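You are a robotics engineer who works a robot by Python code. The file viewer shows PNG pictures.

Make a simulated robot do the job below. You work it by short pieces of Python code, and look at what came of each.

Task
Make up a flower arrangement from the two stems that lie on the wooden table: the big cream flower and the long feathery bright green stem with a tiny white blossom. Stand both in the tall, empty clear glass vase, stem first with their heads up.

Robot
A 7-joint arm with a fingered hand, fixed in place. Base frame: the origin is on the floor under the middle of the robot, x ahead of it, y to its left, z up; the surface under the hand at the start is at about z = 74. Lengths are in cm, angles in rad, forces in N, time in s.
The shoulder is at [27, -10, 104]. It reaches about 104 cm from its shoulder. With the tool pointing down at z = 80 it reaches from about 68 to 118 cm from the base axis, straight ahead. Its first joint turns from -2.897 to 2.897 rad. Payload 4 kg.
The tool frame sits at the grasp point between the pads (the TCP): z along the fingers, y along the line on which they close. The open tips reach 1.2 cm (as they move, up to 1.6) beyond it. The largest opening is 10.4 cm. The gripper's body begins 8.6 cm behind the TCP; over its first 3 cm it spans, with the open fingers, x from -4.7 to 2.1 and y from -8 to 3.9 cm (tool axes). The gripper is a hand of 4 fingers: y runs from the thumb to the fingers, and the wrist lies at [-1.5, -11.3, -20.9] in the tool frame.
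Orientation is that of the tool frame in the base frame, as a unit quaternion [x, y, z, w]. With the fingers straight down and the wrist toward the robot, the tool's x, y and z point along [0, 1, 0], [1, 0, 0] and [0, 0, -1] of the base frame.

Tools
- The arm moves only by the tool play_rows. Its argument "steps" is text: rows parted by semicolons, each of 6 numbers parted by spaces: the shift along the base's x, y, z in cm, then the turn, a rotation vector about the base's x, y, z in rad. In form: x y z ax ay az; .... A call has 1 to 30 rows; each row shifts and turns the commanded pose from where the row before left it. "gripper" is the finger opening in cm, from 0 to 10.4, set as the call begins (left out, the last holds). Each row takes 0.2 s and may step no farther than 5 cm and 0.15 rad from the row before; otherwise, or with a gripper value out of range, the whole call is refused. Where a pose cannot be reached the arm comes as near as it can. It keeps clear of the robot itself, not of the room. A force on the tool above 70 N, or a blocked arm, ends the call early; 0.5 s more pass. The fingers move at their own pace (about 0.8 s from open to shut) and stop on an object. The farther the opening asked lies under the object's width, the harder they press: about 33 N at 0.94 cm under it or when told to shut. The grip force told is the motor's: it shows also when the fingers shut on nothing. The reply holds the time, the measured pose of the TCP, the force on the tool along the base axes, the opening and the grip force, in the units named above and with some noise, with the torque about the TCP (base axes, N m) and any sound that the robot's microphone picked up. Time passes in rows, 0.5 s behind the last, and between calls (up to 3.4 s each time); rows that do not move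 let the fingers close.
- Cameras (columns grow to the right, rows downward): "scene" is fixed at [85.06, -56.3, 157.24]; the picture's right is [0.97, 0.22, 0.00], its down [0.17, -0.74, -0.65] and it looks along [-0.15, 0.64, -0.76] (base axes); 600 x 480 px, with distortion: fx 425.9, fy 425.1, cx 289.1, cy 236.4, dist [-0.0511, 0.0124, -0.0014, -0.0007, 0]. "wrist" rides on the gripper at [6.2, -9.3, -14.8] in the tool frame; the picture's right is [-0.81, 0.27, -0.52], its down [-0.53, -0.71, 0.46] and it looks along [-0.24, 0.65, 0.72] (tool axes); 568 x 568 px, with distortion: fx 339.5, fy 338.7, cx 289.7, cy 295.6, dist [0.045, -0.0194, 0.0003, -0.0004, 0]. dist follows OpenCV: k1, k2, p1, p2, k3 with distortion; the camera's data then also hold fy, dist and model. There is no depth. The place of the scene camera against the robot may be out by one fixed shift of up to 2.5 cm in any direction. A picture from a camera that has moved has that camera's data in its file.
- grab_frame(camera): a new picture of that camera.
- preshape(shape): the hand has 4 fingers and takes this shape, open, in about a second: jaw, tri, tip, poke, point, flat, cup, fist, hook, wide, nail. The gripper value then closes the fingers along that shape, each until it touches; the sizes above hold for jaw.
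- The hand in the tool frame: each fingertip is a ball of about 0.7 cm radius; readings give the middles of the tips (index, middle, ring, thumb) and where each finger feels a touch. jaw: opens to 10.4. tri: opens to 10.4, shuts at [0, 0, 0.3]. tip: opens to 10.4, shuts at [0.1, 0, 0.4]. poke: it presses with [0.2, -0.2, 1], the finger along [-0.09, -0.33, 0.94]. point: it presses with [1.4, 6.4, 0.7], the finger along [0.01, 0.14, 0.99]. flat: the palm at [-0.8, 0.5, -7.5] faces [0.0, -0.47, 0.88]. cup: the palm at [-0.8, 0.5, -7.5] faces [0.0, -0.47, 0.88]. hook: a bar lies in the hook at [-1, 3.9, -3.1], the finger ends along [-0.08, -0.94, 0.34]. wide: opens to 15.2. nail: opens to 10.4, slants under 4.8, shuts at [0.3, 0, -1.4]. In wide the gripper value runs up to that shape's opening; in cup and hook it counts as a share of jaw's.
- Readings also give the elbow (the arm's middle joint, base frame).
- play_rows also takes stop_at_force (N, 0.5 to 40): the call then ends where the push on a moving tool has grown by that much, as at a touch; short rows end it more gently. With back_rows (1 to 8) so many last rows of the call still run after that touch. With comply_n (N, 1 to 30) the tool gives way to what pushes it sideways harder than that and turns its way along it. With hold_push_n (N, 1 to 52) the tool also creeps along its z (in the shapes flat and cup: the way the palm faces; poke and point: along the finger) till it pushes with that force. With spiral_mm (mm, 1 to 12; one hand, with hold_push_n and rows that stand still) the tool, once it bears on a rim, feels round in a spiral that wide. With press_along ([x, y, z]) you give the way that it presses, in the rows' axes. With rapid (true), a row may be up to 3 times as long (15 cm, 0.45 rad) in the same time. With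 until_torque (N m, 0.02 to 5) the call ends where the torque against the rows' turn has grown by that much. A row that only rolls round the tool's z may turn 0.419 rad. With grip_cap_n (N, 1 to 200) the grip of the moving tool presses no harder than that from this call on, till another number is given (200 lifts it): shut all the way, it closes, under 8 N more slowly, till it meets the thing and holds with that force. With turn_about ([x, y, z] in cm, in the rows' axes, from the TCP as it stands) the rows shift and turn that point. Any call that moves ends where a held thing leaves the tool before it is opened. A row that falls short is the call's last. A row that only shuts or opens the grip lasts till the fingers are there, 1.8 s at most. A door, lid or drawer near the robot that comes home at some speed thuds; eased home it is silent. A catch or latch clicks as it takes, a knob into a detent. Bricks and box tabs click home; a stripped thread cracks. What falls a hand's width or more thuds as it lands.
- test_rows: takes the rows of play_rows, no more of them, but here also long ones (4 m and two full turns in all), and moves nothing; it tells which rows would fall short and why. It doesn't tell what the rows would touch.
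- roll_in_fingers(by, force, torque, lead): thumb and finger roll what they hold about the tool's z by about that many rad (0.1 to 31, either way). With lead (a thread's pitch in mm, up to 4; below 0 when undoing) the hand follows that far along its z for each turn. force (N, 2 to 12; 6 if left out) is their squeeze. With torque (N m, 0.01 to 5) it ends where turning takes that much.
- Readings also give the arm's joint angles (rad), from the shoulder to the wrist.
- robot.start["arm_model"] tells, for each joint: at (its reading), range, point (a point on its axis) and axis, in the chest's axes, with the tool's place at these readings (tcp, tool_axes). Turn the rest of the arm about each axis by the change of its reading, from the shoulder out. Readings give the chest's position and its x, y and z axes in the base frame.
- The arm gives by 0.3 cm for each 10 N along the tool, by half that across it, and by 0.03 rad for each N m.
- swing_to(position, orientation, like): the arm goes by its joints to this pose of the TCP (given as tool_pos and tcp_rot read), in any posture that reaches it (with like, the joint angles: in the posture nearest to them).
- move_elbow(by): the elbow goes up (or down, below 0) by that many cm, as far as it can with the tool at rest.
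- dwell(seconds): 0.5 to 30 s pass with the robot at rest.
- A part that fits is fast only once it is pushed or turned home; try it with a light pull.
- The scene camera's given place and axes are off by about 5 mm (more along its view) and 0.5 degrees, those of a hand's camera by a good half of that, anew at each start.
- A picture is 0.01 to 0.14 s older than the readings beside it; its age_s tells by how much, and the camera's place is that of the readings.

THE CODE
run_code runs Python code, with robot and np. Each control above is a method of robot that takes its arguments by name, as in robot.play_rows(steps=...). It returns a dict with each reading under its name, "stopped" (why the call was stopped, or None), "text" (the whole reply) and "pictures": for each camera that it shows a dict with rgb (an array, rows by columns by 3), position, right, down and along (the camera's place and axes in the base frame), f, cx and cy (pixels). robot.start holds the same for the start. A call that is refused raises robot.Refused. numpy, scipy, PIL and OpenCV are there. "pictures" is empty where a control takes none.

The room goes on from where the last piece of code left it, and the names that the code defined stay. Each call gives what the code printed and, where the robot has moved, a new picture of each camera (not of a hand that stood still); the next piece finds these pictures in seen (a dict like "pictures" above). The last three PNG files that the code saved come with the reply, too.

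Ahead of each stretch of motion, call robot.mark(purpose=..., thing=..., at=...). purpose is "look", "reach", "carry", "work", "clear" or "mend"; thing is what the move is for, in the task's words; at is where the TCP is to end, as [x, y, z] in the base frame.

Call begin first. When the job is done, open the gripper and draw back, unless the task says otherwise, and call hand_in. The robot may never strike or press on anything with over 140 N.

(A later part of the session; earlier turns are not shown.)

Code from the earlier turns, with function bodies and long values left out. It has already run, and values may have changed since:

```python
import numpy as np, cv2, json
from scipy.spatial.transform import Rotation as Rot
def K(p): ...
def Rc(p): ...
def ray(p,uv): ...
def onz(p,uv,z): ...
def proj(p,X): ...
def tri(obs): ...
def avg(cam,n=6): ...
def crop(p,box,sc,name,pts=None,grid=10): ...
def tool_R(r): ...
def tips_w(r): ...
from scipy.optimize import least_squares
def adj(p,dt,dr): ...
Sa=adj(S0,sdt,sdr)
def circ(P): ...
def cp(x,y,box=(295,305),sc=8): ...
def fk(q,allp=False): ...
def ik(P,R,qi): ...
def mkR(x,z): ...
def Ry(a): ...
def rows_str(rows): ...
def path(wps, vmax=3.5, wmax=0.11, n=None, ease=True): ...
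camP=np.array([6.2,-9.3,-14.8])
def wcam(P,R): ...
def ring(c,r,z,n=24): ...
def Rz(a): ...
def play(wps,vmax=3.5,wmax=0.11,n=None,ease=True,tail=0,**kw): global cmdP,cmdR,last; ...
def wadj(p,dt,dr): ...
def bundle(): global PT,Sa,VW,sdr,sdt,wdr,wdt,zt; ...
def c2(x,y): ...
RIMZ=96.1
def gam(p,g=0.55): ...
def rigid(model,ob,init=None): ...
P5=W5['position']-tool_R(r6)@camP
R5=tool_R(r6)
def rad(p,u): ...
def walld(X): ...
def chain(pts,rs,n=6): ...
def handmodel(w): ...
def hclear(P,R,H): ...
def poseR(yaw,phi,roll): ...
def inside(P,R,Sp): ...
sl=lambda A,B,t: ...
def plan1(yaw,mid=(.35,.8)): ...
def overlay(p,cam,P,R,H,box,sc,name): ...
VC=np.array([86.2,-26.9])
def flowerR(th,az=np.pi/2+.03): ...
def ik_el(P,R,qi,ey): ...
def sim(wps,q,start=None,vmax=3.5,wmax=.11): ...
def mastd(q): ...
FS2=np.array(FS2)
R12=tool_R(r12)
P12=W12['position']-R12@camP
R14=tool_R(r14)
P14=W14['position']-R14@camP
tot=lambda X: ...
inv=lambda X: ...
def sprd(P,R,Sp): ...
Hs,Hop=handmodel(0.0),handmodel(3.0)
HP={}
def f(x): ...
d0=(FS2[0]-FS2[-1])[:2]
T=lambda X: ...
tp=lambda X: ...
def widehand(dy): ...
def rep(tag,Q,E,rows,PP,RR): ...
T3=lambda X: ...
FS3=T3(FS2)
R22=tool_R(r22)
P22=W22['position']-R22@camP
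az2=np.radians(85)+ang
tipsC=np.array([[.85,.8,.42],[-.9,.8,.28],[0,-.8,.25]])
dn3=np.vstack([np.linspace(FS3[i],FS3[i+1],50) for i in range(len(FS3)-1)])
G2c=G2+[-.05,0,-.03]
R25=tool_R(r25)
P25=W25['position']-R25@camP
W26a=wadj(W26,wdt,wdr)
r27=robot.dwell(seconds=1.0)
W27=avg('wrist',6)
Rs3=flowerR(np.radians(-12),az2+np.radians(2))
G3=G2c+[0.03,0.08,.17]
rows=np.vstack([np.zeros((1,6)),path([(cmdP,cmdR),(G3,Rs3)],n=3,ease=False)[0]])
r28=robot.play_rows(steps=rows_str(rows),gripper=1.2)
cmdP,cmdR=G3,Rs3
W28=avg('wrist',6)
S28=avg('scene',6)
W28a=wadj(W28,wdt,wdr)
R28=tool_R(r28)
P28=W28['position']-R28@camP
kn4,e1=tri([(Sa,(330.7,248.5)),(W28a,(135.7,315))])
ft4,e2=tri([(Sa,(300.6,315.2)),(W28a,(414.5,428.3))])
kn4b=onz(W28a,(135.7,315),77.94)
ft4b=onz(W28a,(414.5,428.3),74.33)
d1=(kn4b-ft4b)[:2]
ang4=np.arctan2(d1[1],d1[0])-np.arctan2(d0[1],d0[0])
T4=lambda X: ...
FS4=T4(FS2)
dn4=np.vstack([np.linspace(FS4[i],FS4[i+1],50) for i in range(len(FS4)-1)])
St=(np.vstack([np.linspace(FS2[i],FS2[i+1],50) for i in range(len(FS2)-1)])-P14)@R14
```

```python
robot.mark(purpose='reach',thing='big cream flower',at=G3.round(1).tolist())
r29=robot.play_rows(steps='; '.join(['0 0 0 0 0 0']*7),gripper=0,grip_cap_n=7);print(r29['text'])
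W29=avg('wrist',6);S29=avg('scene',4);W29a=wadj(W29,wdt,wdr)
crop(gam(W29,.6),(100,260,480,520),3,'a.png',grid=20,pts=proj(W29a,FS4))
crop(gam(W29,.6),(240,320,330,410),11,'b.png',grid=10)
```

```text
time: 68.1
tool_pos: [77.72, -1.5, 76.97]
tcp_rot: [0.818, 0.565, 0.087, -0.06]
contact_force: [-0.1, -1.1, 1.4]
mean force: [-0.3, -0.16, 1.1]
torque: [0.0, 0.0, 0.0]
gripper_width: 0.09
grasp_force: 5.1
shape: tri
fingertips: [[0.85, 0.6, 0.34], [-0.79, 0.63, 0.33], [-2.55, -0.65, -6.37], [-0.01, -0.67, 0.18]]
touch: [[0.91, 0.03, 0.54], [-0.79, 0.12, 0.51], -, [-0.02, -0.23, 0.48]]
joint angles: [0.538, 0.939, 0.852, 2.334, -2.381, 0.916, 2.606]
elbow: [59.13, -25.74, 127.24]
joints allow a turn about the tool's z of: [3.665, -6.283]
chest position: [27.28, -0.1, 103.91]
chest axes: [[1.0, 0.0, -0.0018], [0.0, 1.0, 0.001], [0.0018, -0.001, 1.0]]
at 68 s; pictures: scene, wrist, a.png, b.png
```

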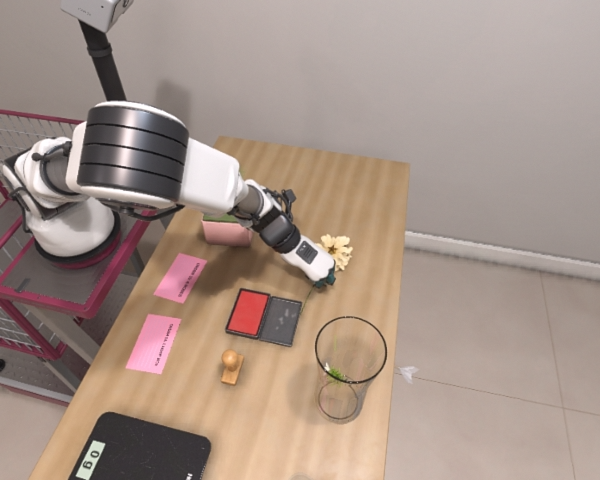

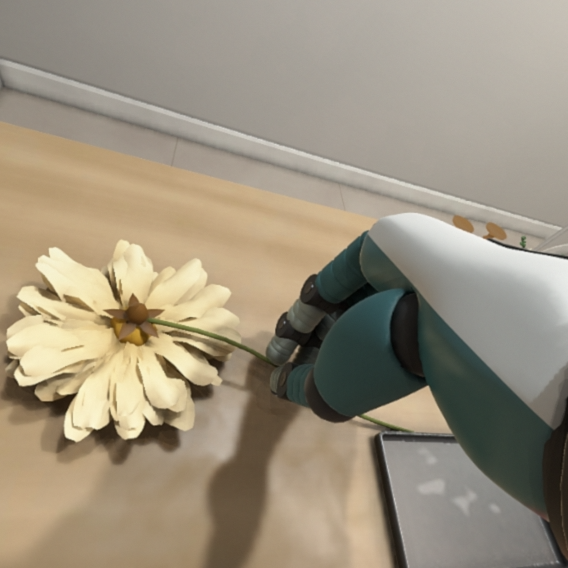

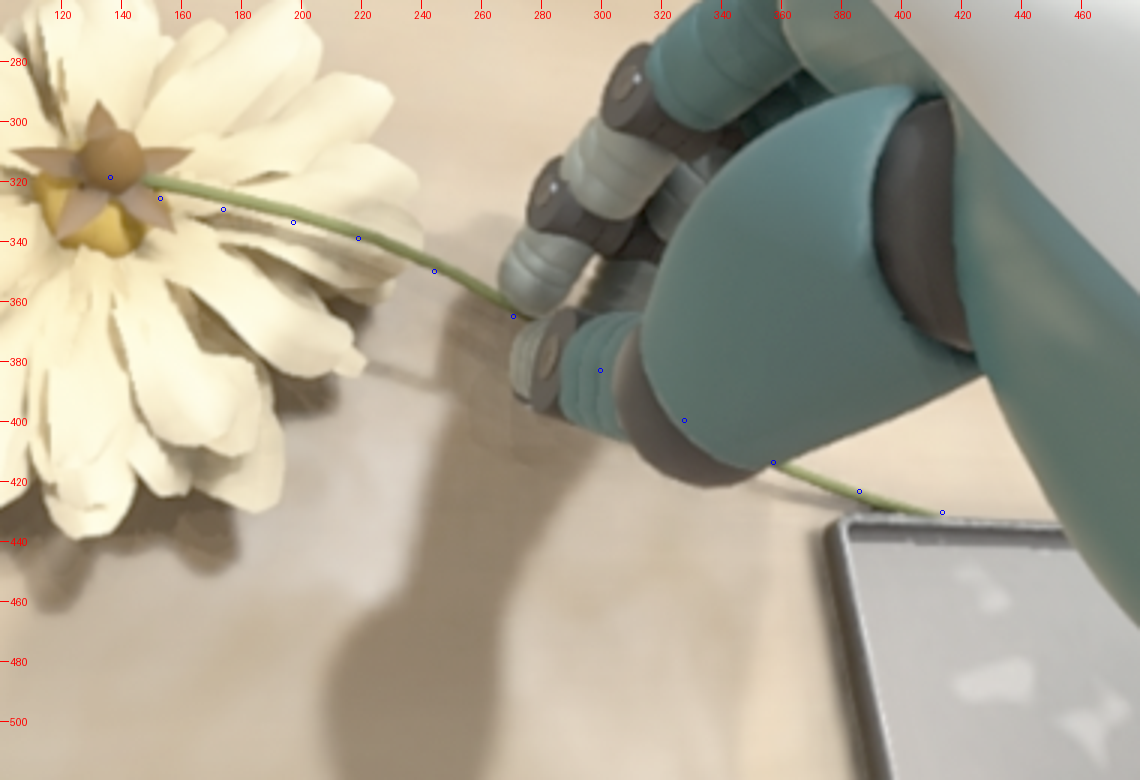

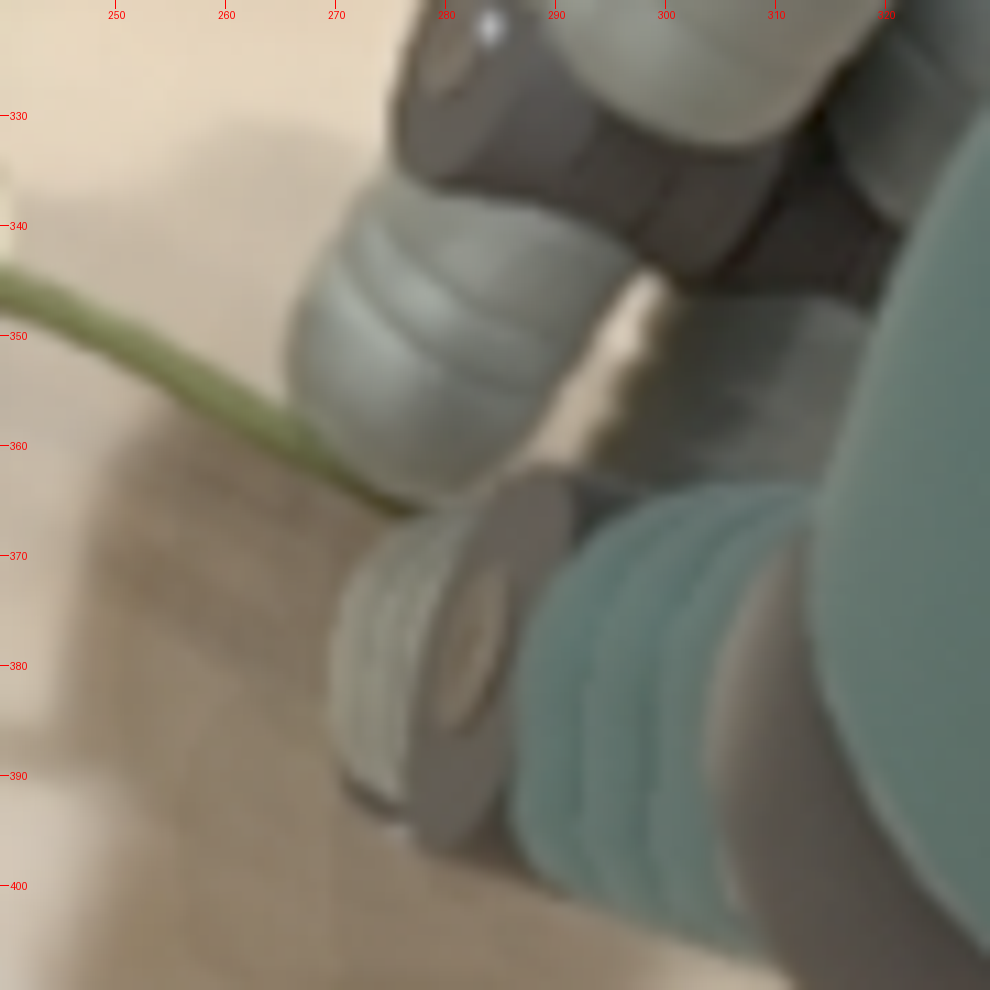

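```python
Rs4=flowerR(np.radians(-10),az2+np.radians(2));G4=G3+[-0.12,0.04,-.14]
robot.mark(purpose='mend',thing='big cream flower',at=G4.round(1).tolist())
rows=np.vstack([np.zeros((1,6)),path([(cmdP,cmdR),(G4,Rs4)],n=2,ease=False)[0]])
r30=robot.play_rows(steps=rows_str(rows),gripper=0.9);print(r30['tool_pos'],r30['gripper_width'],r30['fingertips'],r30.get('touch'));cmdP,cmdR=G4,Rs4
r31=robot.play_rows(steps='; '.join(['0 0 0 0 0 0']*7),gripper=0,grip_cap_n=7);print(r31['text'])
W31=avg('wrist',6);S31=avg('scene',4);W31a=wadj(W31,wdt,wdr)
crop(gam(W31,.6),(100,260,480,520),3,'a.png',grid=20,pts=proj(W31a,FS4))
crop(gam(W31,.6),(240,320,330,410),11,'b.png',grid=10)
```

```text
[77.44, -1.33, 76.67] 1.0 [[0.97, 1.14, 0.39], [-0.72, 1.11, 0.38], [-2.5, -0.74, -5.69], [0.06, -1.2, 0.4]] None
time: 71.9
tool_pos: [77.45, -1.32, 76.68]
tcp_rot: [0.82, 0.565, 0.074, -0.051]
contact_force: [0.6, 0.9, 0.0]
mean force: [0.33, 0.01, 0.11]
torque: [0.01, 0.0, -0.02]
gripper_width: 0.0
grasp_force: 7.2
shape: tri
fingertips: [[0.92, 0.46, 0.3], [-0.92, 0.54, 0.39], [-2.45, -0.47, -6.48], [-0.04, -0.67, 0.32]]
touch: [[0.85, 0.13, 0.14], [-0.96, 0.12, 0.2], -, [0.0, -0.21, 0.09]]
joint angles: [0.511, 0.935, 0.84, 2.33, -2.351, 0.932, 2.587]
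elbow: [59.73, -24.65, 127.05]
joints allow a turn about the tool's z of: [3.665, -6.283]
chest position: [27.28, -0.09, 103.91]
chest axes: [[1.0, 0.0, -0.0018], [0.0, 1.0, 0.001], [0.0018, -0.001, 1.0]]
at 72 s; pictures: scene, wrist, a.png, b.png
```

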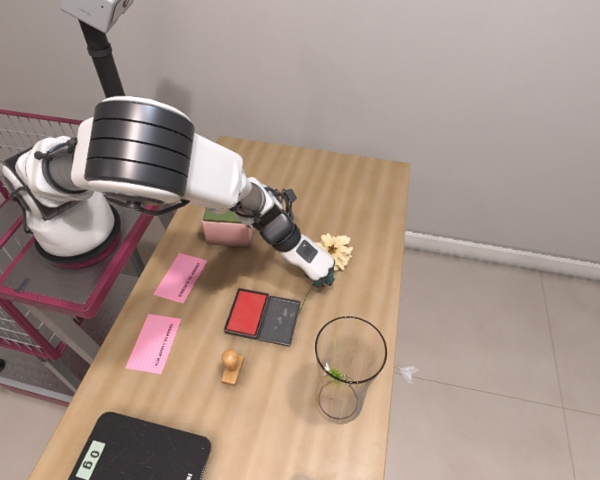

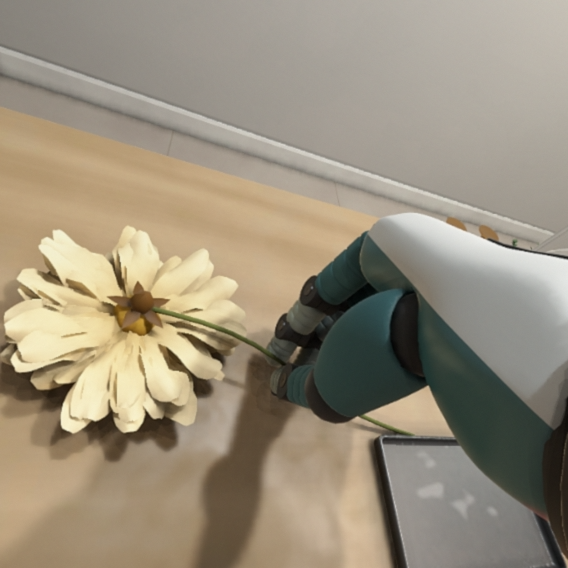

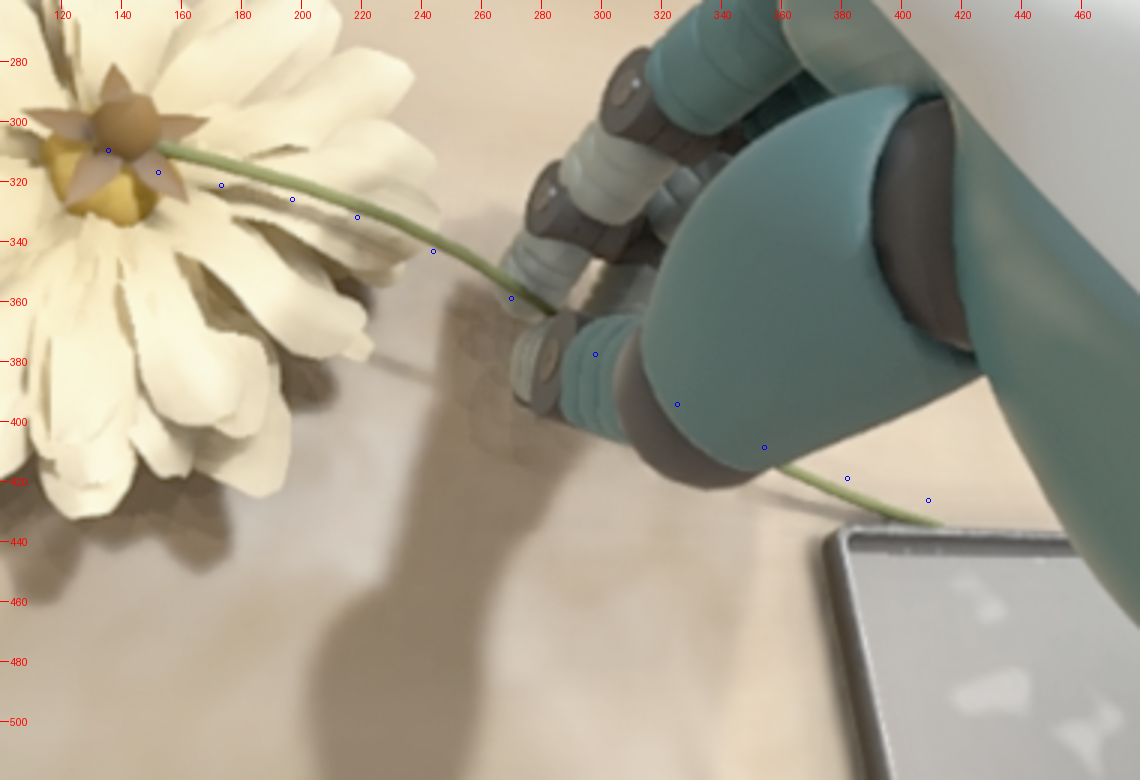

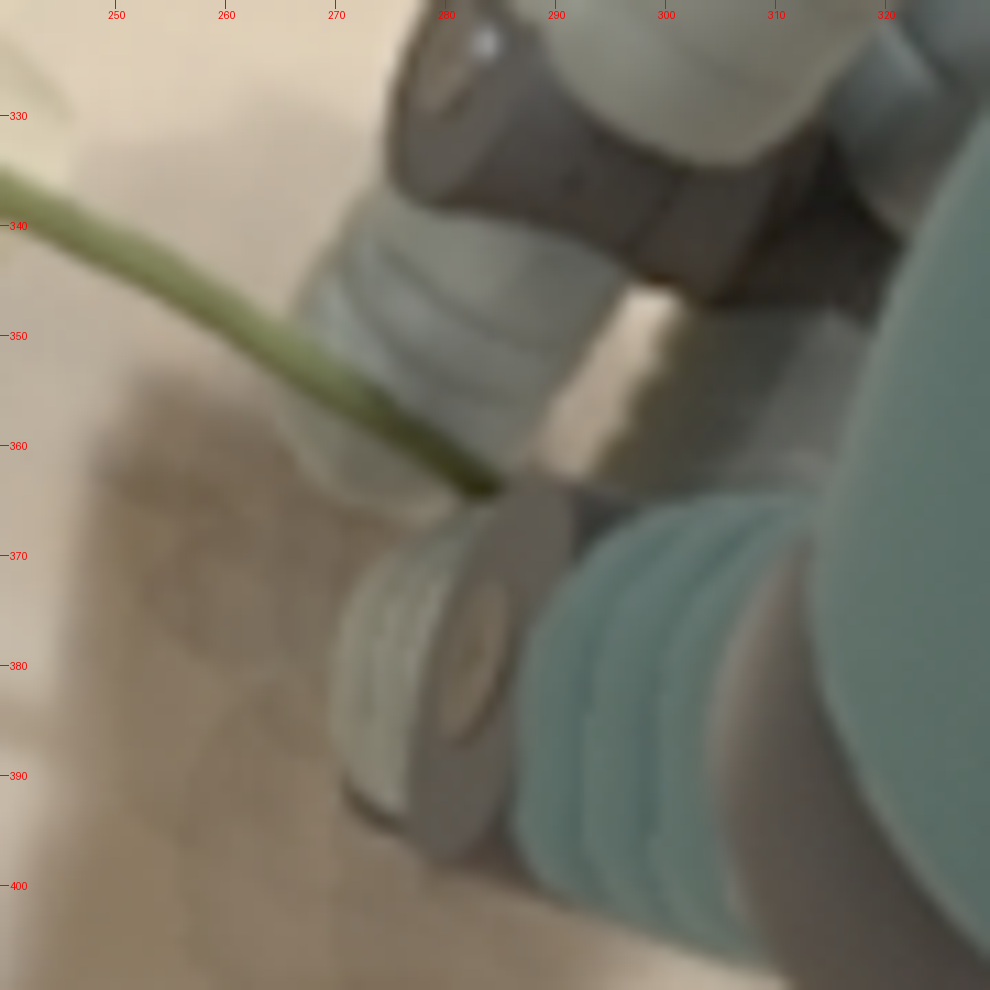

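```python
robot.mark(purpose='carry',thing='big cream flower',at=[85.9,-30.1,98.5])
r32=play([(G4+[0.3,0,3],Rs4)],n=5)
W32=avg('wrist',4);S32=avg('scene',4);W32a=wadj(W32,wdt,wdr)
both=dict(W32);both['rgb']=((W32['rgb'].astype(float)+W31['rgb'])/2).astype(np.uint8)
crop(gam(both,.7),(0,200,480,520),2.4,'a.png',grid=20)
crop(gam(W32,.6),(240,320,330,410),11,'b.png',grid=10)
```

```text
time: 73.4
tool_pos: [77.71, -1.49, 79.78]
tcp_rot: [0.82, 0.565, 0.074, -0.051]
contact_force: [0.9, 0.8, -0.2]
torque: [0.03, 0.0, 0.02]
gripper_width: 0.0
grasp_force: 6.7
shape: tri
fingertips: [[0.94, 0.5, 0.37], [-0.92, 0.54, 0.39], [-2.45, -0.36, -6.58], [0.04, -0.72, 0.23]]
touch: [[0.92, 0.04, 0.14], [-0.95, -0.03, 0.03], -, [-0.08, -0.17, 0.1]]
joint angles: [0.532, 0.853, 0.876, 2.332, -2.271, 0.874, 2.543]
elbow: [57.54, -24.33, 129.85]
joints allow a turn about the tool's z of: [3.491, -6.283]
chest position: [27.28, -0.09, 103.91]
chest axes: [[1.0, 0.0, -0.0018], [0.0, 1.0, 0.001], [0.0018, -0.001, 1.0]]
err [-0.12 -0.03 -0.07] [ 0.005 -0.002 -0.004]
at 73 s; pictures: scene, wrist, a.png, b.png
```

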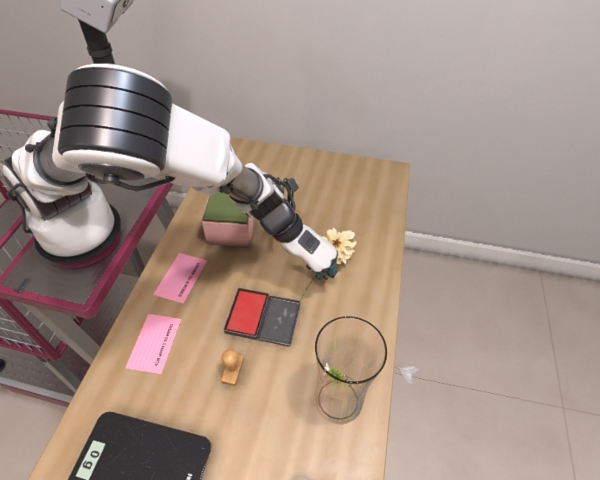

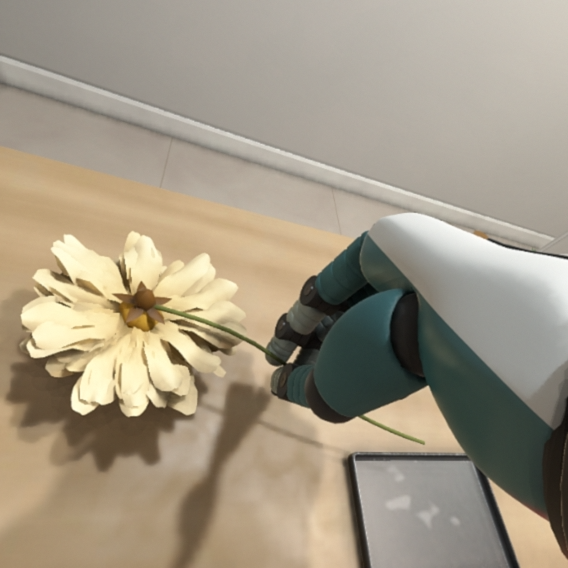

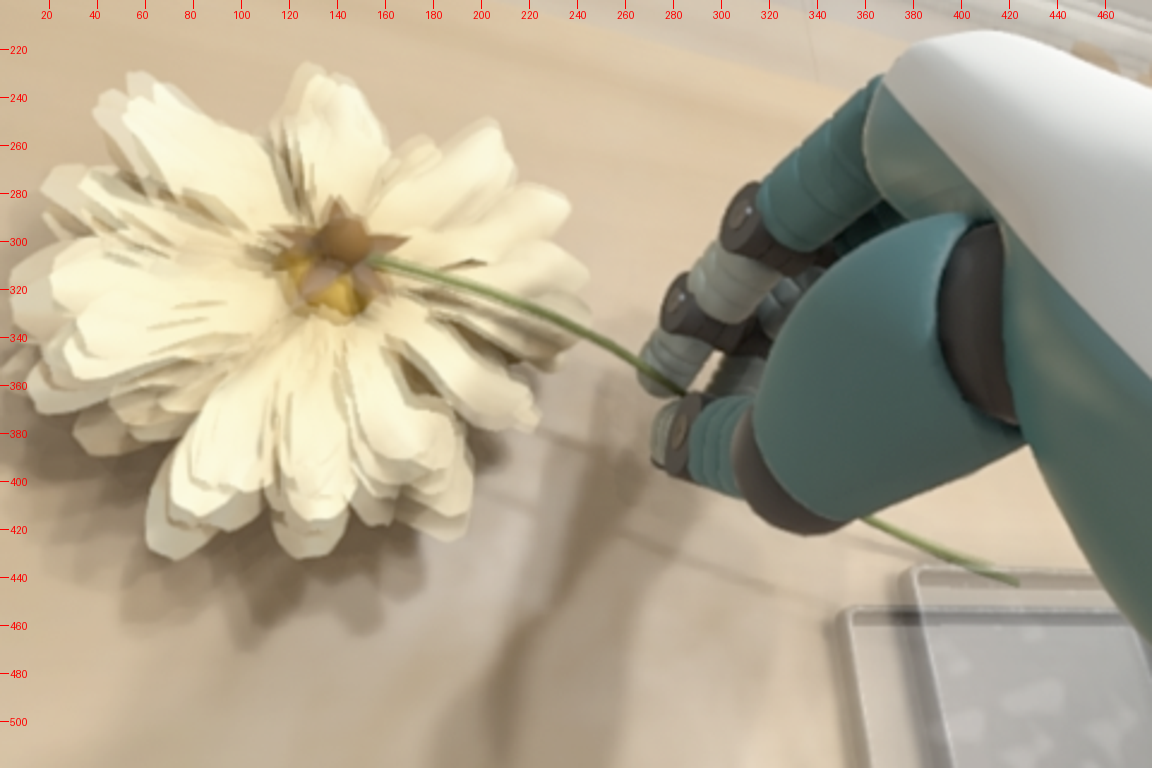

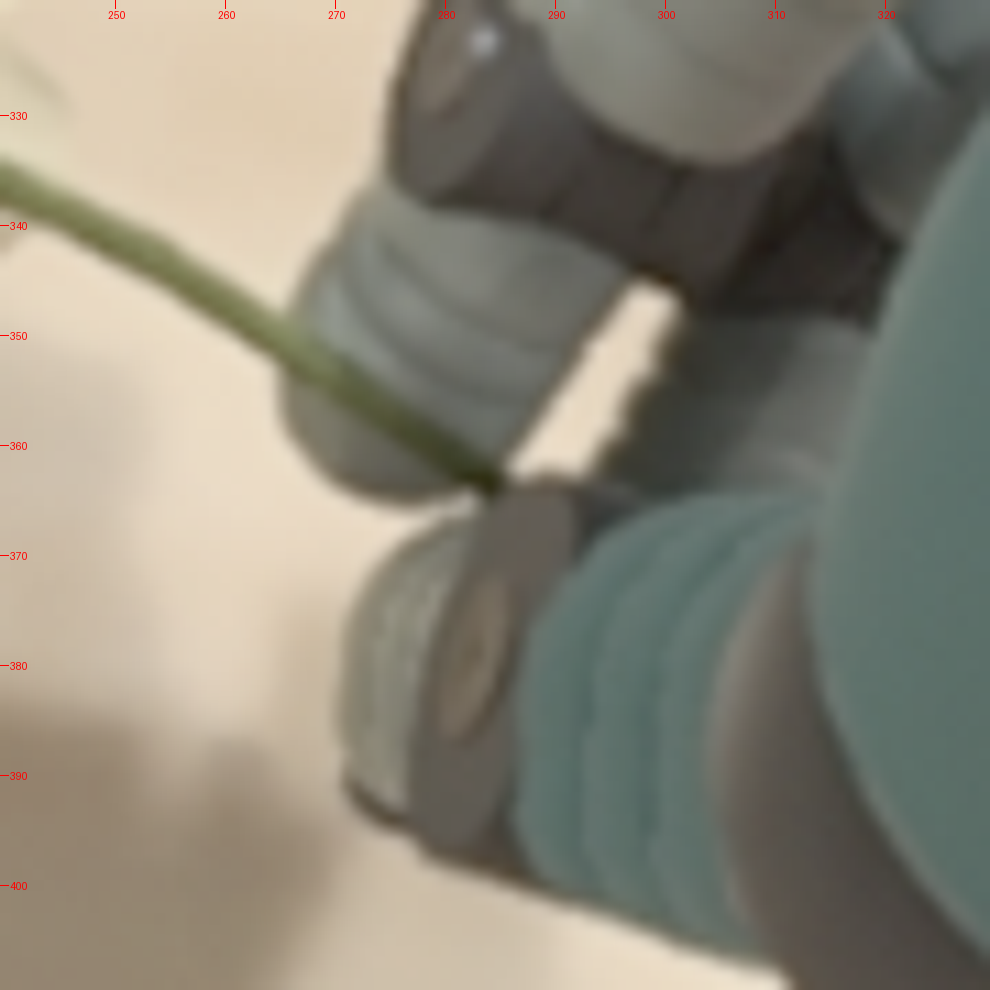

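```python
W33=avg('wrist',3);S33=avg('scene',3);W33a=wadj(W33,wdt,wdr)
print('picture change since last',np.abs(W33['rgb'].astype(int)-W32['rgb']).mean())
R32=tool_R(r32);P32=W33['position']-R32@camP
k_,e1=tri([(Sa,(336,242.5)),(W33a,(146,298))]);f_,e2=tri([(Sa,(301,300.5)),(W33a,(424,442.5))]);print(((k_-P32)@R32).round(2),e1,((f_-P32)@R32).round(2),e2)
crop(S33,(285,215,370,315),9,'a.png',grid=10)
FStn=(FS4-P28)@R28+[0,.2,-.3]
FSs=chain(list(FStn[7:]),[.8]*5,3)
hcn=np.array([7.4,-1,1.8]);HB=np.array([np.r_[hcn,6.0]])
ALL=np.vstack([Hs,FSs,HB,[[6.2,-9.3,-14.8,3.5]]])
qn=np.array(r32['joint angles'])
for yw in (1.3,1.5,1.65):
  Rv=poseR(yw,.08,0);Pv=np.r_[VC+[0.2,-2],RIMZ+12.8]
  for t1,t2 in ((.1,.55),(.3,.7),(.45,.85)):
    w=[(cmdP+[.3,0,4],sl(cmdR,Rv,t1*.15)),(np.array([79.5,-4,97.]),sl(cmdR,Rv,t1)),(np.array([82.5,-14,108]),sl(cmdR,Rv,t2)),(Pv,Rv)]
    Q,E,rows,PP,RR=sim(w,qn,None,3.6,.12);Q2,E2,_,_,_=sim([(Pv-[0,1.2,10.4],Rv)],Q[-1],(Pv,Rv))
    el=np.array([fk(q,True)[2][3] for q in Q]);print(yw,t1,len(rows),round(E,2),Q[-1].round(2),el[-1].round(0),'step',np.abs(np.diff(Q,axis=0)).max().round(2),'clear',min(hclear(p,r.as_matrix(),ALL).min() for p,r in zip(PP,RR)).round(1),'end',Q2[-1].round(2),round(E2,2),fk(Q2[-1],True)[2][[3,5]].round(0).tolist())
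```

```text
picture change since last 0.9100883174634662
[ 7.86 -0.61  0.62] [0.11 0.11] [-9.02  0.19 -0.54] [0.42 0.42]
1.3 0.1 17 0.0 [ 1.29  0.84  0.85  1.79 -1.8  -0.89  2.24] [ 39. -41. 130.] step 0.21 clear 2.7 end [ 1.26  1.03  0.78  1.77 -1.83 -0.89  2.08] 0.0 [[41.0, -45.0, 123.0], [70.0, -47.0, 99.0]]
1.3 0.3 16 0.0 [ 1.51  1.21  1.35  1.79 -2.42 -0.49  2.61] [ 33. -50. 118.] step 0.15 clear 2.4 end [ 1.49  1.39  1.26  1.77 -2.49 -0.49  2.48] 0.0 [[34.0, -51.0, 111.0], [70.0, -47.0, 99.0]]
1.3 0.45 16 0.0 [ 1.52  1.28  1.42  1.79 -2.6  -0.44  2.75] [ 33. -51. 116.] step 0.15 clear 2.2 end [ 1.51  1.46  1.33  1.77 -2.68 -0.45  2.63] 0.0 [[33.0, -52.0, 108.0], [70.0, -47.0, 99.0]]
1.5 0.1 17 0.0 [ 1.39  1.8   1.95  1.62 -0.72  0.83  0.56] [ 38. -50.  96.] step 0.29 clear 2.7 end [ 1.41  1.96  1.89  1.59 -0.76  0.87  0.41] 0.0 [[37.0, -49.0, 89.0], [74.0, -50.0, 99.0]]
1.5 0.3 16 0.0 [ 1.38  1.11  1.16  1.62 -2.39 -0.84  2.63] [ 38. -47. 121.] step 0.14 clear 2.4 end [ 1.35  1.28  1.08  1.59 -2.45 -0.84  2.51] 0.0 [[39.0, -49.0, 115.0], [74.0, -50.0, 99.0]]
1.5 0.45 17 0.0 [ 1.41  1.19  1.27  1.62 -2.54 -0.78  2.73] [ 37. -49. 119.] step 0.14 clear 2.2 end [ 1.39  1.35  1.19  1.59 -2.61 -0.78  2.61] 0.0 [[38.0, -50.0, 112.0], [74.0, -50.0, 99.0]]
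1.65 0.1 18 0.0 [ 1.31  1.79  1.97  1.48 -0.6   1.01  0.44] [ 41. -49.  96.] step 0.29 clear 2.8 end [ 1.33  1.93  1.91  1.45 -0.65  1.05  0.3 ] 0.0 [[40.0, -48.0, 90.0], [77.0, -52.0, 99.0]]
1.65 0.3 16 0.0 [ 1.27  1.08  1.04  1.48 -2.39 -1.07  2.66] [ 42. -46. 122.] step 0.17 clear 2.4 end [ 1.24  1.24  0.97  1.45 -2.45 -1.06  2.54] 0.0 [[43.0, -48.0, 116.0], [77.0, -52.0, 99.0]]
1.65 0.45 17 0.0 [ 1.31  1.16  1.16  1.48 -2.53 -1.01  2.74] [ 41. -47. 120.] step 0.16 clear 2.2 end [ 1.29  1.31  1.08  1.45 -2.59 -1.01  2.62] 0.0 [[42.0, -49.0, 113.0], [77.0, -52.0, 99.0]]
at 73 s; pictures: a.png
```

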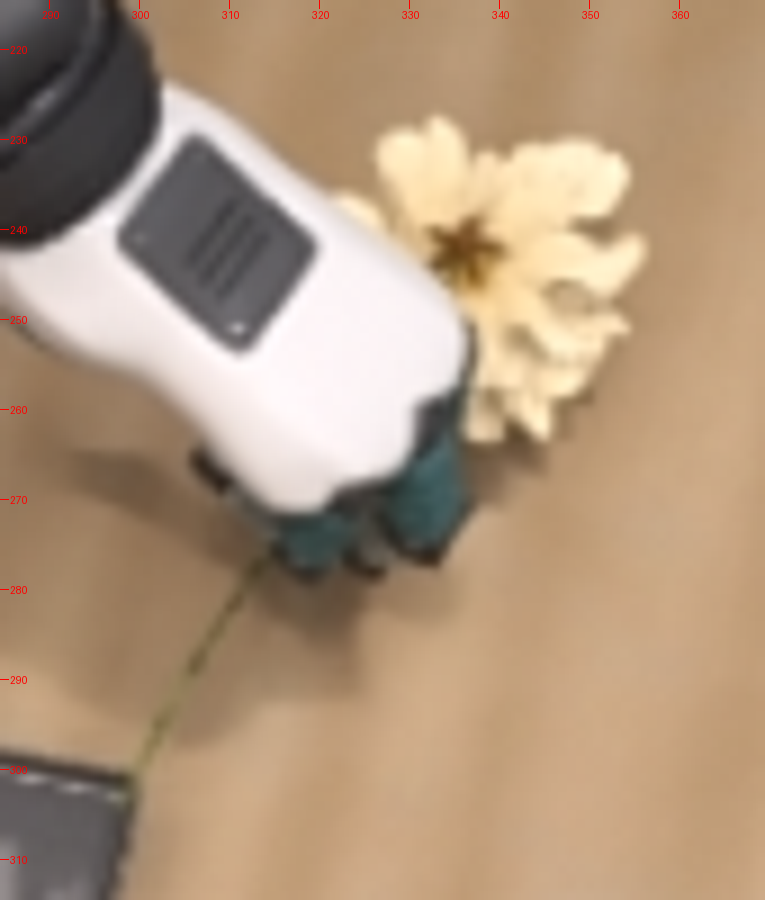

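```python
yw=1.4;Rv=poseR(yw,.06,0);Pv=np.r_[VC+[0.3,-2],RIMZ+12.8]
w=[(cmdP+[.3,0,4],sl(cmdR,Rv,.045)),(np.array([79.5,-4,97.]),sl(cmdR,Rv,.3)),(np.array([82.5,-14,108]),sl(cmdR,Rv,.7)),(Pv,Rv)]
rows,_,_=path([(cmdP,cmdR)]+w,3.4,.11);print(len(rows),np.linalg.norm(rows[:,:3],axis=1).max(),np.linalg.norm(rows[:,3:],axis=1).max())
t=robot.test_rows(steps=rows_str(np.vstack([rows,[[0,-.4,-3.5,0,0,0]]*3])));print(t['text'])
if 'every row is in reach' in t['text']:
    robot.mark(purpose='carry',thing='big cream flower',at=[86.3,-30.0,98.6])
    r34=play(w,3.4,.11)
    W34=avg('wrist',4);S34=avg('scene',4);W34a=wadj(W34,wdt,wdr)
    R34=tool_R(r34);P34=W34['position']-R34@camP;print(P34)
    crop(S34,(280,220,440,430),5,'a.png',grid=10)
    crop(gam(W34,.8),(0,180,568,568),2,'b.png',grid=20,pts=proj(W34a,ring(VC,5.3,RIMZ)))
```

```text
17 3.4990496098338495 0.10881077935236814
every row is in reach
fingertips at the last pose, as now bent (base frame): [[87.0, -29.7, 99.2], [87.0, -29.8, 97.4], [84.9, -36.7, 96.2], [85.8, -29.8, 98.3]]
time: 77.7
tool_pos: [86.28, -28.82, 108.94]
tcp_rot: [0.557, 0.469, 0.526, -0.44]
contact_force: [0.0, 0.4, 0.1]
torque: [-0.02, -0.01, -0.01]
gripper_width: 0.08
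grasp_force: 7.0
shape: tri
fingertips: [[0.87, 0.46, 0.28], [-0.86, 0.28, 0.22], [-2.45, -0.36, -6.58], [-0.03, -0.44, 0.13]]
joint angles: [1.442, 1.114, 1.218, 1.724, -2.3, -0.702, 2.55]
elbow: [35.59, -47.99, 121.61]
joints allow a turn about the tool's z of: [0.524, -2.443]
chest position: [27.28, -0.18, 103.95]
chest axes: [[1.0, -0.0001, -0.0016], [0.0001, 1.0, 0.0021], [0.0016, -0.0021, 1.0]]
err [-0.22  0.08  0.04] [-0.    -0.003 -0.003]
[ 86.43733941 -28.98131638 108.98458047]
at 78 s; pictures: scene, wrist, a.png, b.png
```

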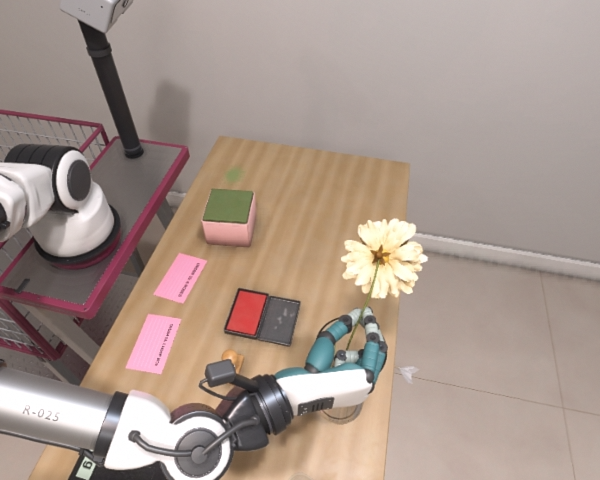

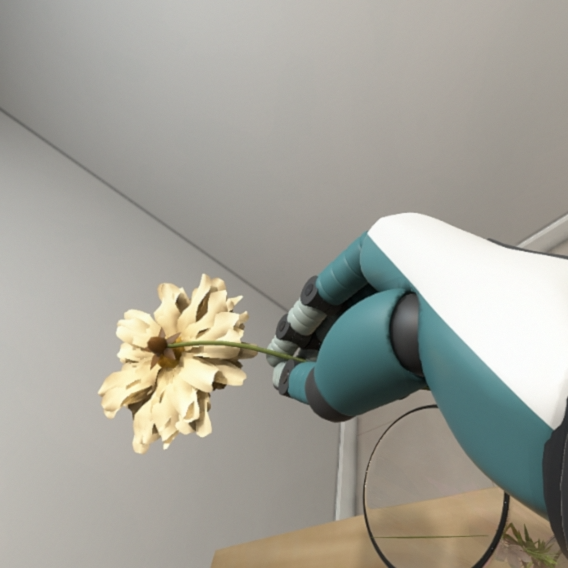

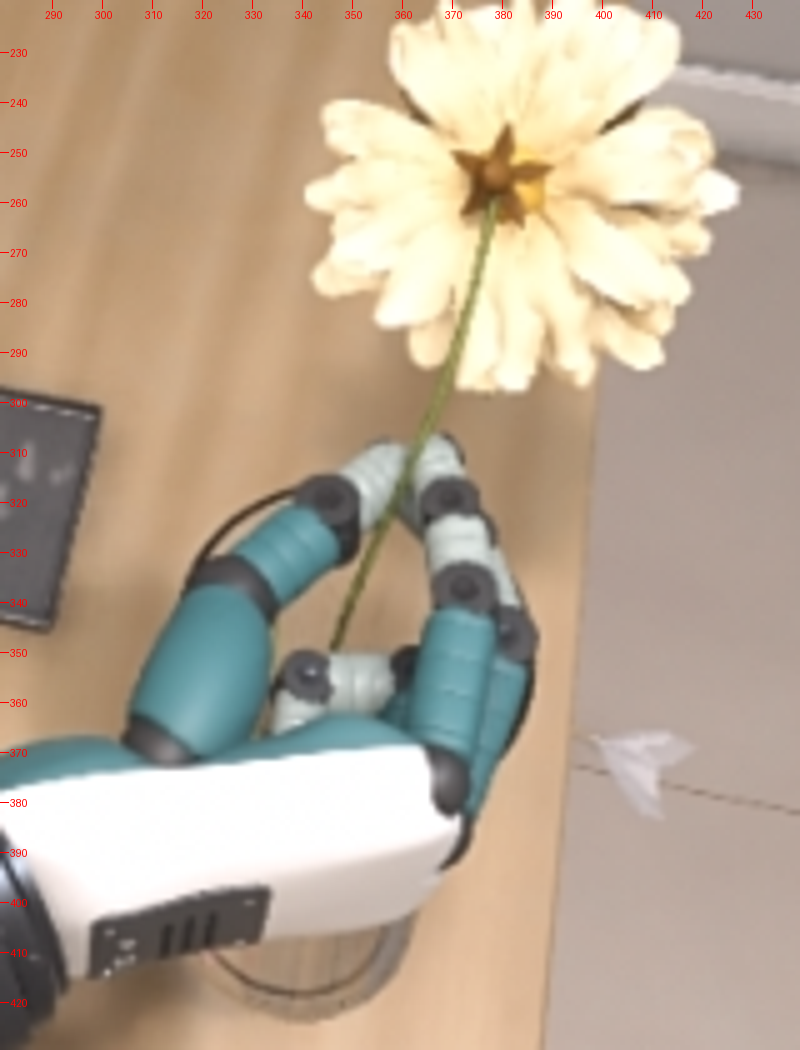

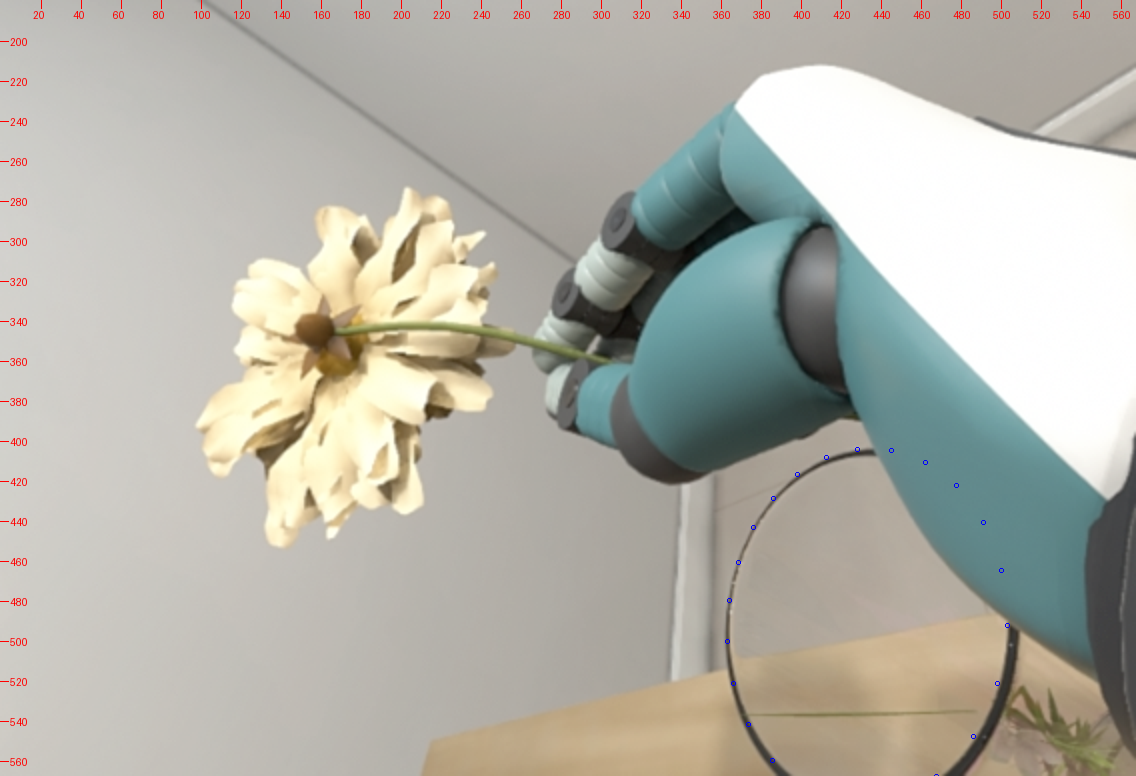

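```python
crop(gam(W34,.6),(270,320,470,440),5.5,'a.png',grid=10)
crop(gam(S34,.8),(320,290,395,380),11,'b.png',grid=5)
k_,e1=tri([(Sa,(379,254.7)),(W34a,(156.5,344))]);print(k_.round(2),e1,((k_-P34)@R34).round(2))
sS=[cp(*a,(280,220),5) for a in [(492,205),(478,275),(455,350),(430,420),(408,475),(385,530),(358,590),(335,648)]]
sW=[cp(*a,(0,180),2) for a in [(340,330),(400,325),(460,327),(520,339),(570,351),(605,360)]]
dn=np.vstack([np.linspace(FS2[i],FS2[i+1],40) for i in range(len(FS2)-1)]);c=FS2[0]
HPm=np.array([HP[k] for k in 'edif'])
def f(x):
    R=Rot.from_rotvec(x[3:]).as_matrix();T=lambda X:(X-c)@R.T+x[:3]
    a=proj(Sa,T(dn));b=proj(W34a,T(dn))
    return np.r_[[np.linalg.norm(a-u,axis=1).min() for u in sS],[np.linalg.norm(b-u,axis=1).min() for u in sW],proj(Sa,T(c))[0]-(379,254.7),proj(W34a,T(c))[0]-(156.5,344),(proj(Sa,T(HP['e']))[0]-(340.5,258.5))/3,(proj(W34a,T(HP['e']))[0]-(139,452))/3]
o=least_squares(f,np.r_[k_,.7,0,0]);print(o.fun.round(1),o.x.round(2))
Rfl=Rot.from_rotvec(o.x[3:]).as_matrix();T5=lambda X:(np.array(X)-c)@Rfl.T+o.x[:3]
FS5t=(T5(FS2)-P34)@R34;print(FS5t.round(2));print((T5(FS2[[0,-1]])-np.r_[VC,RIMZ]).round(1))
hc5=(T5([80.05,6.6,76.3])-P34)@R34;print('head centre',hc5.round(1),'face dir',(Rfl@[0,0,-1]).round(2))
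crop(gam(W34,.8),(60,240,480,470),2.7,'c.png',grid=20,pts=proj(W34a,T5(np.vstack([FS2,list(HP.values())]))))
```

```text
[ 87.07 -23.56 115.01] [0.01 0.01] [ 6.35 -0.29  5.08]
[ 0.2  0.   0.3  0.5  0.5  0.3  0.2  0.7  0.7  0.9  0.5  0.3  0.1  0.2
 -0.5  0.3  0.5  0.3  1.1 -5.1  0.2  0.2] [ 87.03 -23.61 114.99   0.5   -0.34  -0.37]
[[ 6.32 -0.33  5.02]
 [ 5.67 -0.21  4.56]
 [ 5.12 -0.07  3.78]
 [ 4.51  0.04  2.85]
 [ 3.94  0.01  1.94]
 [ 2.95 -0.03  0.9 ]
 [ 1.67 -0.15 -0.18]
 [ 0.07 -0.29 -1.4 ]
 [-1.48 -0.43 -2.69]
 [-3.11 -0.47 -4.2 ]
 [-4.7  -0.31 -5.8 ]
 [-6.08 -0.17 -7.49]]
[[ 0.8  3.3 18.9]
 [-1.3 -9.8  7.3]]
head centre [5.  0.1 5.9] face dir [ 0.4   0.4  -0.83]
at 78 s; pictures: a.png, b.png, c.png
```

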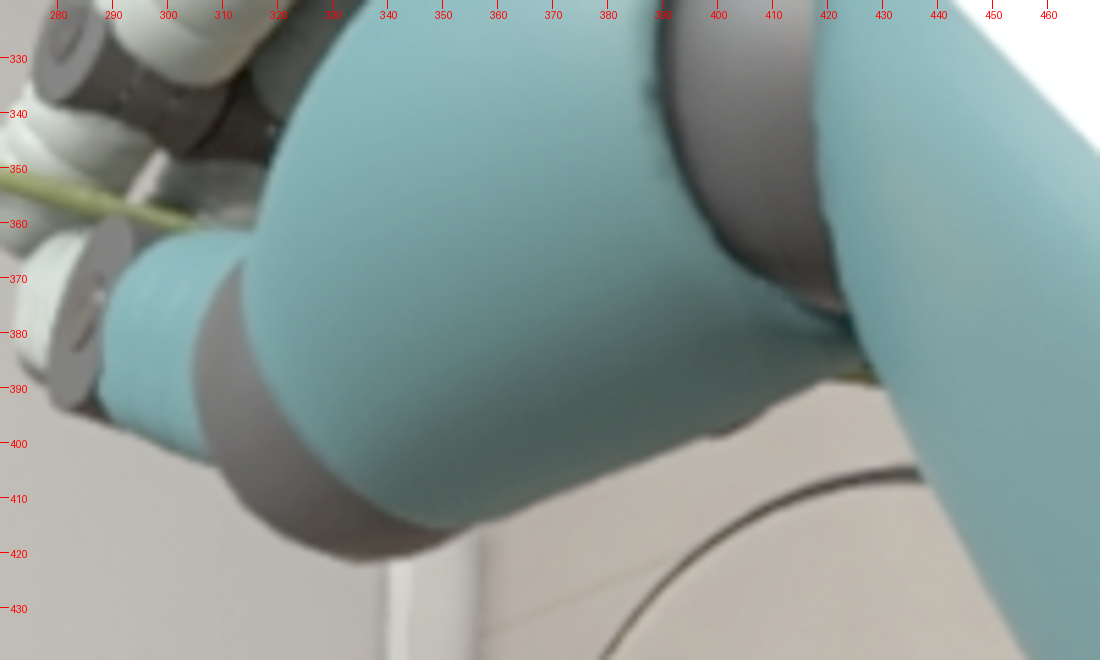

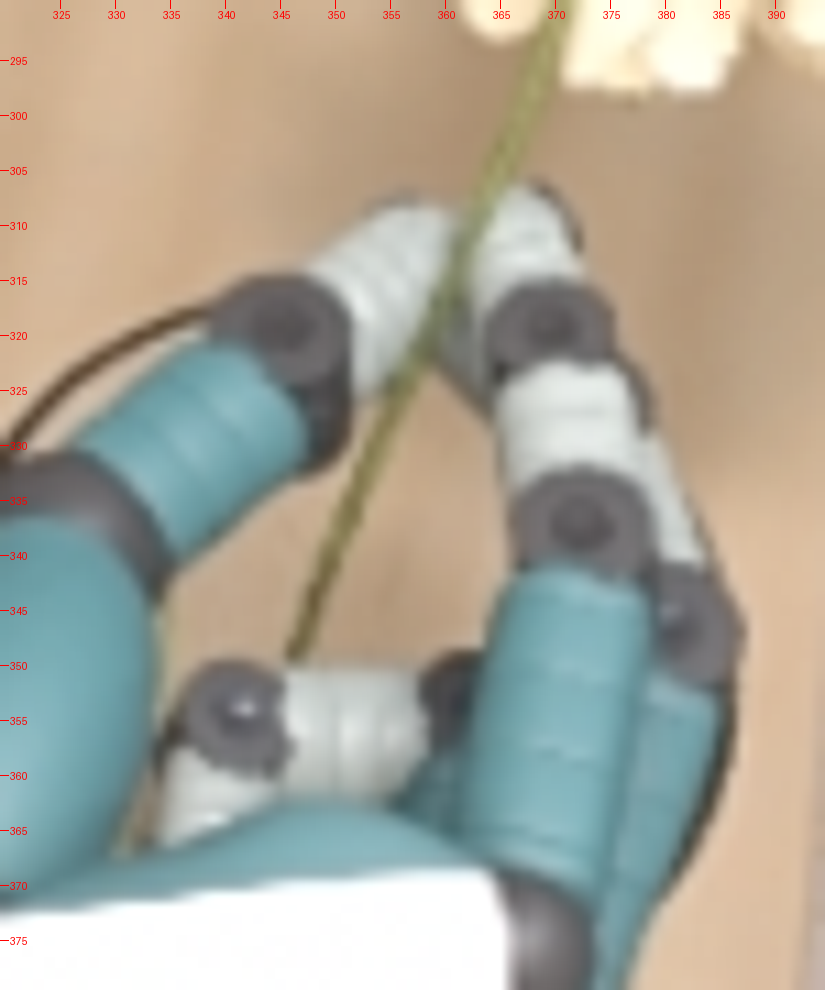

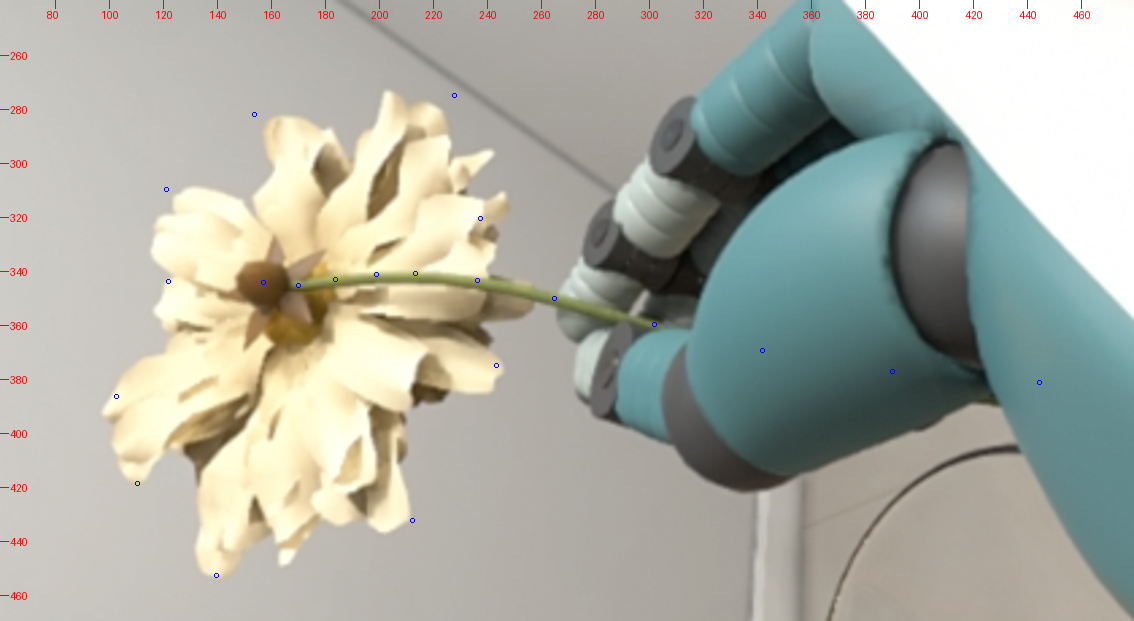

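```python
def intool(cam,P,R):
    q=dict(cam);q['position']=(cam['position']-P)@R
    for k in ('right','down','along'): q[k]=cam[k]@R
    return q
P34r=np.array(r34['tool_pos']);P34m=(P34+P34r)/2
print('tips in scene',proj(Sa,np.array(r34['fingertips'])@R34.T+P34m).round(1))
c34=intool(Sa,P34m,R34);c12=intool(Sa,P12,R12);c22=intool(Sa,P22,R22);c14=intool(Sa,P14,R14);c5=intool(Sa,P5,R5)
print('DIP',tri([(c34,(341,354)),(c12,(329.5,270.5)),(c22,(324.5,251))]))
print('PIP',tri([(c34,(362,353)),(c12,(343,277.5)),(c22,(338,258.5)),(c5,(381.7,204.5))]))
sW2=sW+[(423,388),(428,389)]
def f(x):
    R=Rot.from_rotvec(x[3:]).as_matrix();T=lambda X:(X-c)@R.T+x[:3]
    a=proj(Sa,T(dnf));b=proj(W34a,T(dnf))
    return np.r_[[np.linalg.norm(a-u,axis=1).min() for u in sS],[np.linalg.norm(b-u,axis=1).min() for u in sW2],proj(Sa,T(c))[0]-(379,254.7),proj(W34a,T(c))[0]-(156.5,344),(proj(Sa,T(HP['e']))[0]-(340.5,258.5))/5,(proj(W34a,T(HP['e']))[0]-(139,452))/5]
dnf=np.vstack([np.linspace(FS2[i],FS2[i+1],150) for i in range(len(FS2)-1)])
o=least_squares(f,o.x);print(o.fun.round(1))
Rfl=Rot.from_rotvec(o.x[3:]).as_matrix();T5=lambda X:(np.array(X)-c)@Rfl.T+o.x[:3]
FS5t=(T5(FS2)-P34)@R34;print(FS5t.round(2))
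print('green bit ray',[( (lambda X:((X-P34)@R34).round(2))(W34a['position']+ray(W34a,(425.5,388.5))*d_)) for d_ in (15,16,17)])
overlay(S34,Sa,P34m,R34,Hs,(260,280,410,430),6,'a.png')
```

```text
tips in scene [[366.5 312.1]
 [362.9 319.7]
 [339.6 369.7]
 [358.1 314.6]]
DIP (array([-3.18690578, -0.69592031, -4.10685079]), array([0.21, 0.18, 0.15]))
PIP (array([-3.0525728 ,  2.12299087, -2.95814958]), array([0.66, 0.46, 0.38, 0.25]))
[ 0.3  0.1  0.1  0.1  0.3  0.2  0.2  0.6  0.5  0.8  0.1  0.8  1.9  2.6
  1.   1.4 -0.7  1.3  1.1 -1.4  0.3 -3.2 -1.3  0.1]
[[ 6.34 -0.31  4.83]
 [ 5.67 -0.2   4.4 ]
 [ 5.07 -0.05  3.66]
 [ 4.41  0.07  2.77]
 [ 3.8   0.04  1.88]
 [ 2.76  0.01  0.89]
 [ 1.44 -0.13 -0.13]
 [-0.21 -0.29 -1.28]
 [-1.82 -0.46 -2.51]
 [-3.51 -0.51 -3.93]
 [-5.19 -0.36 -5.45]
 [-6.65 -0.21 -7.07]]
green bit ray [array([-3.19, -1.58, -6.14]), array([-3.83, -1.07, -5.57]), array([-4.47, -0.56, -4.99])]
at 78 s; pictures: a.png
```

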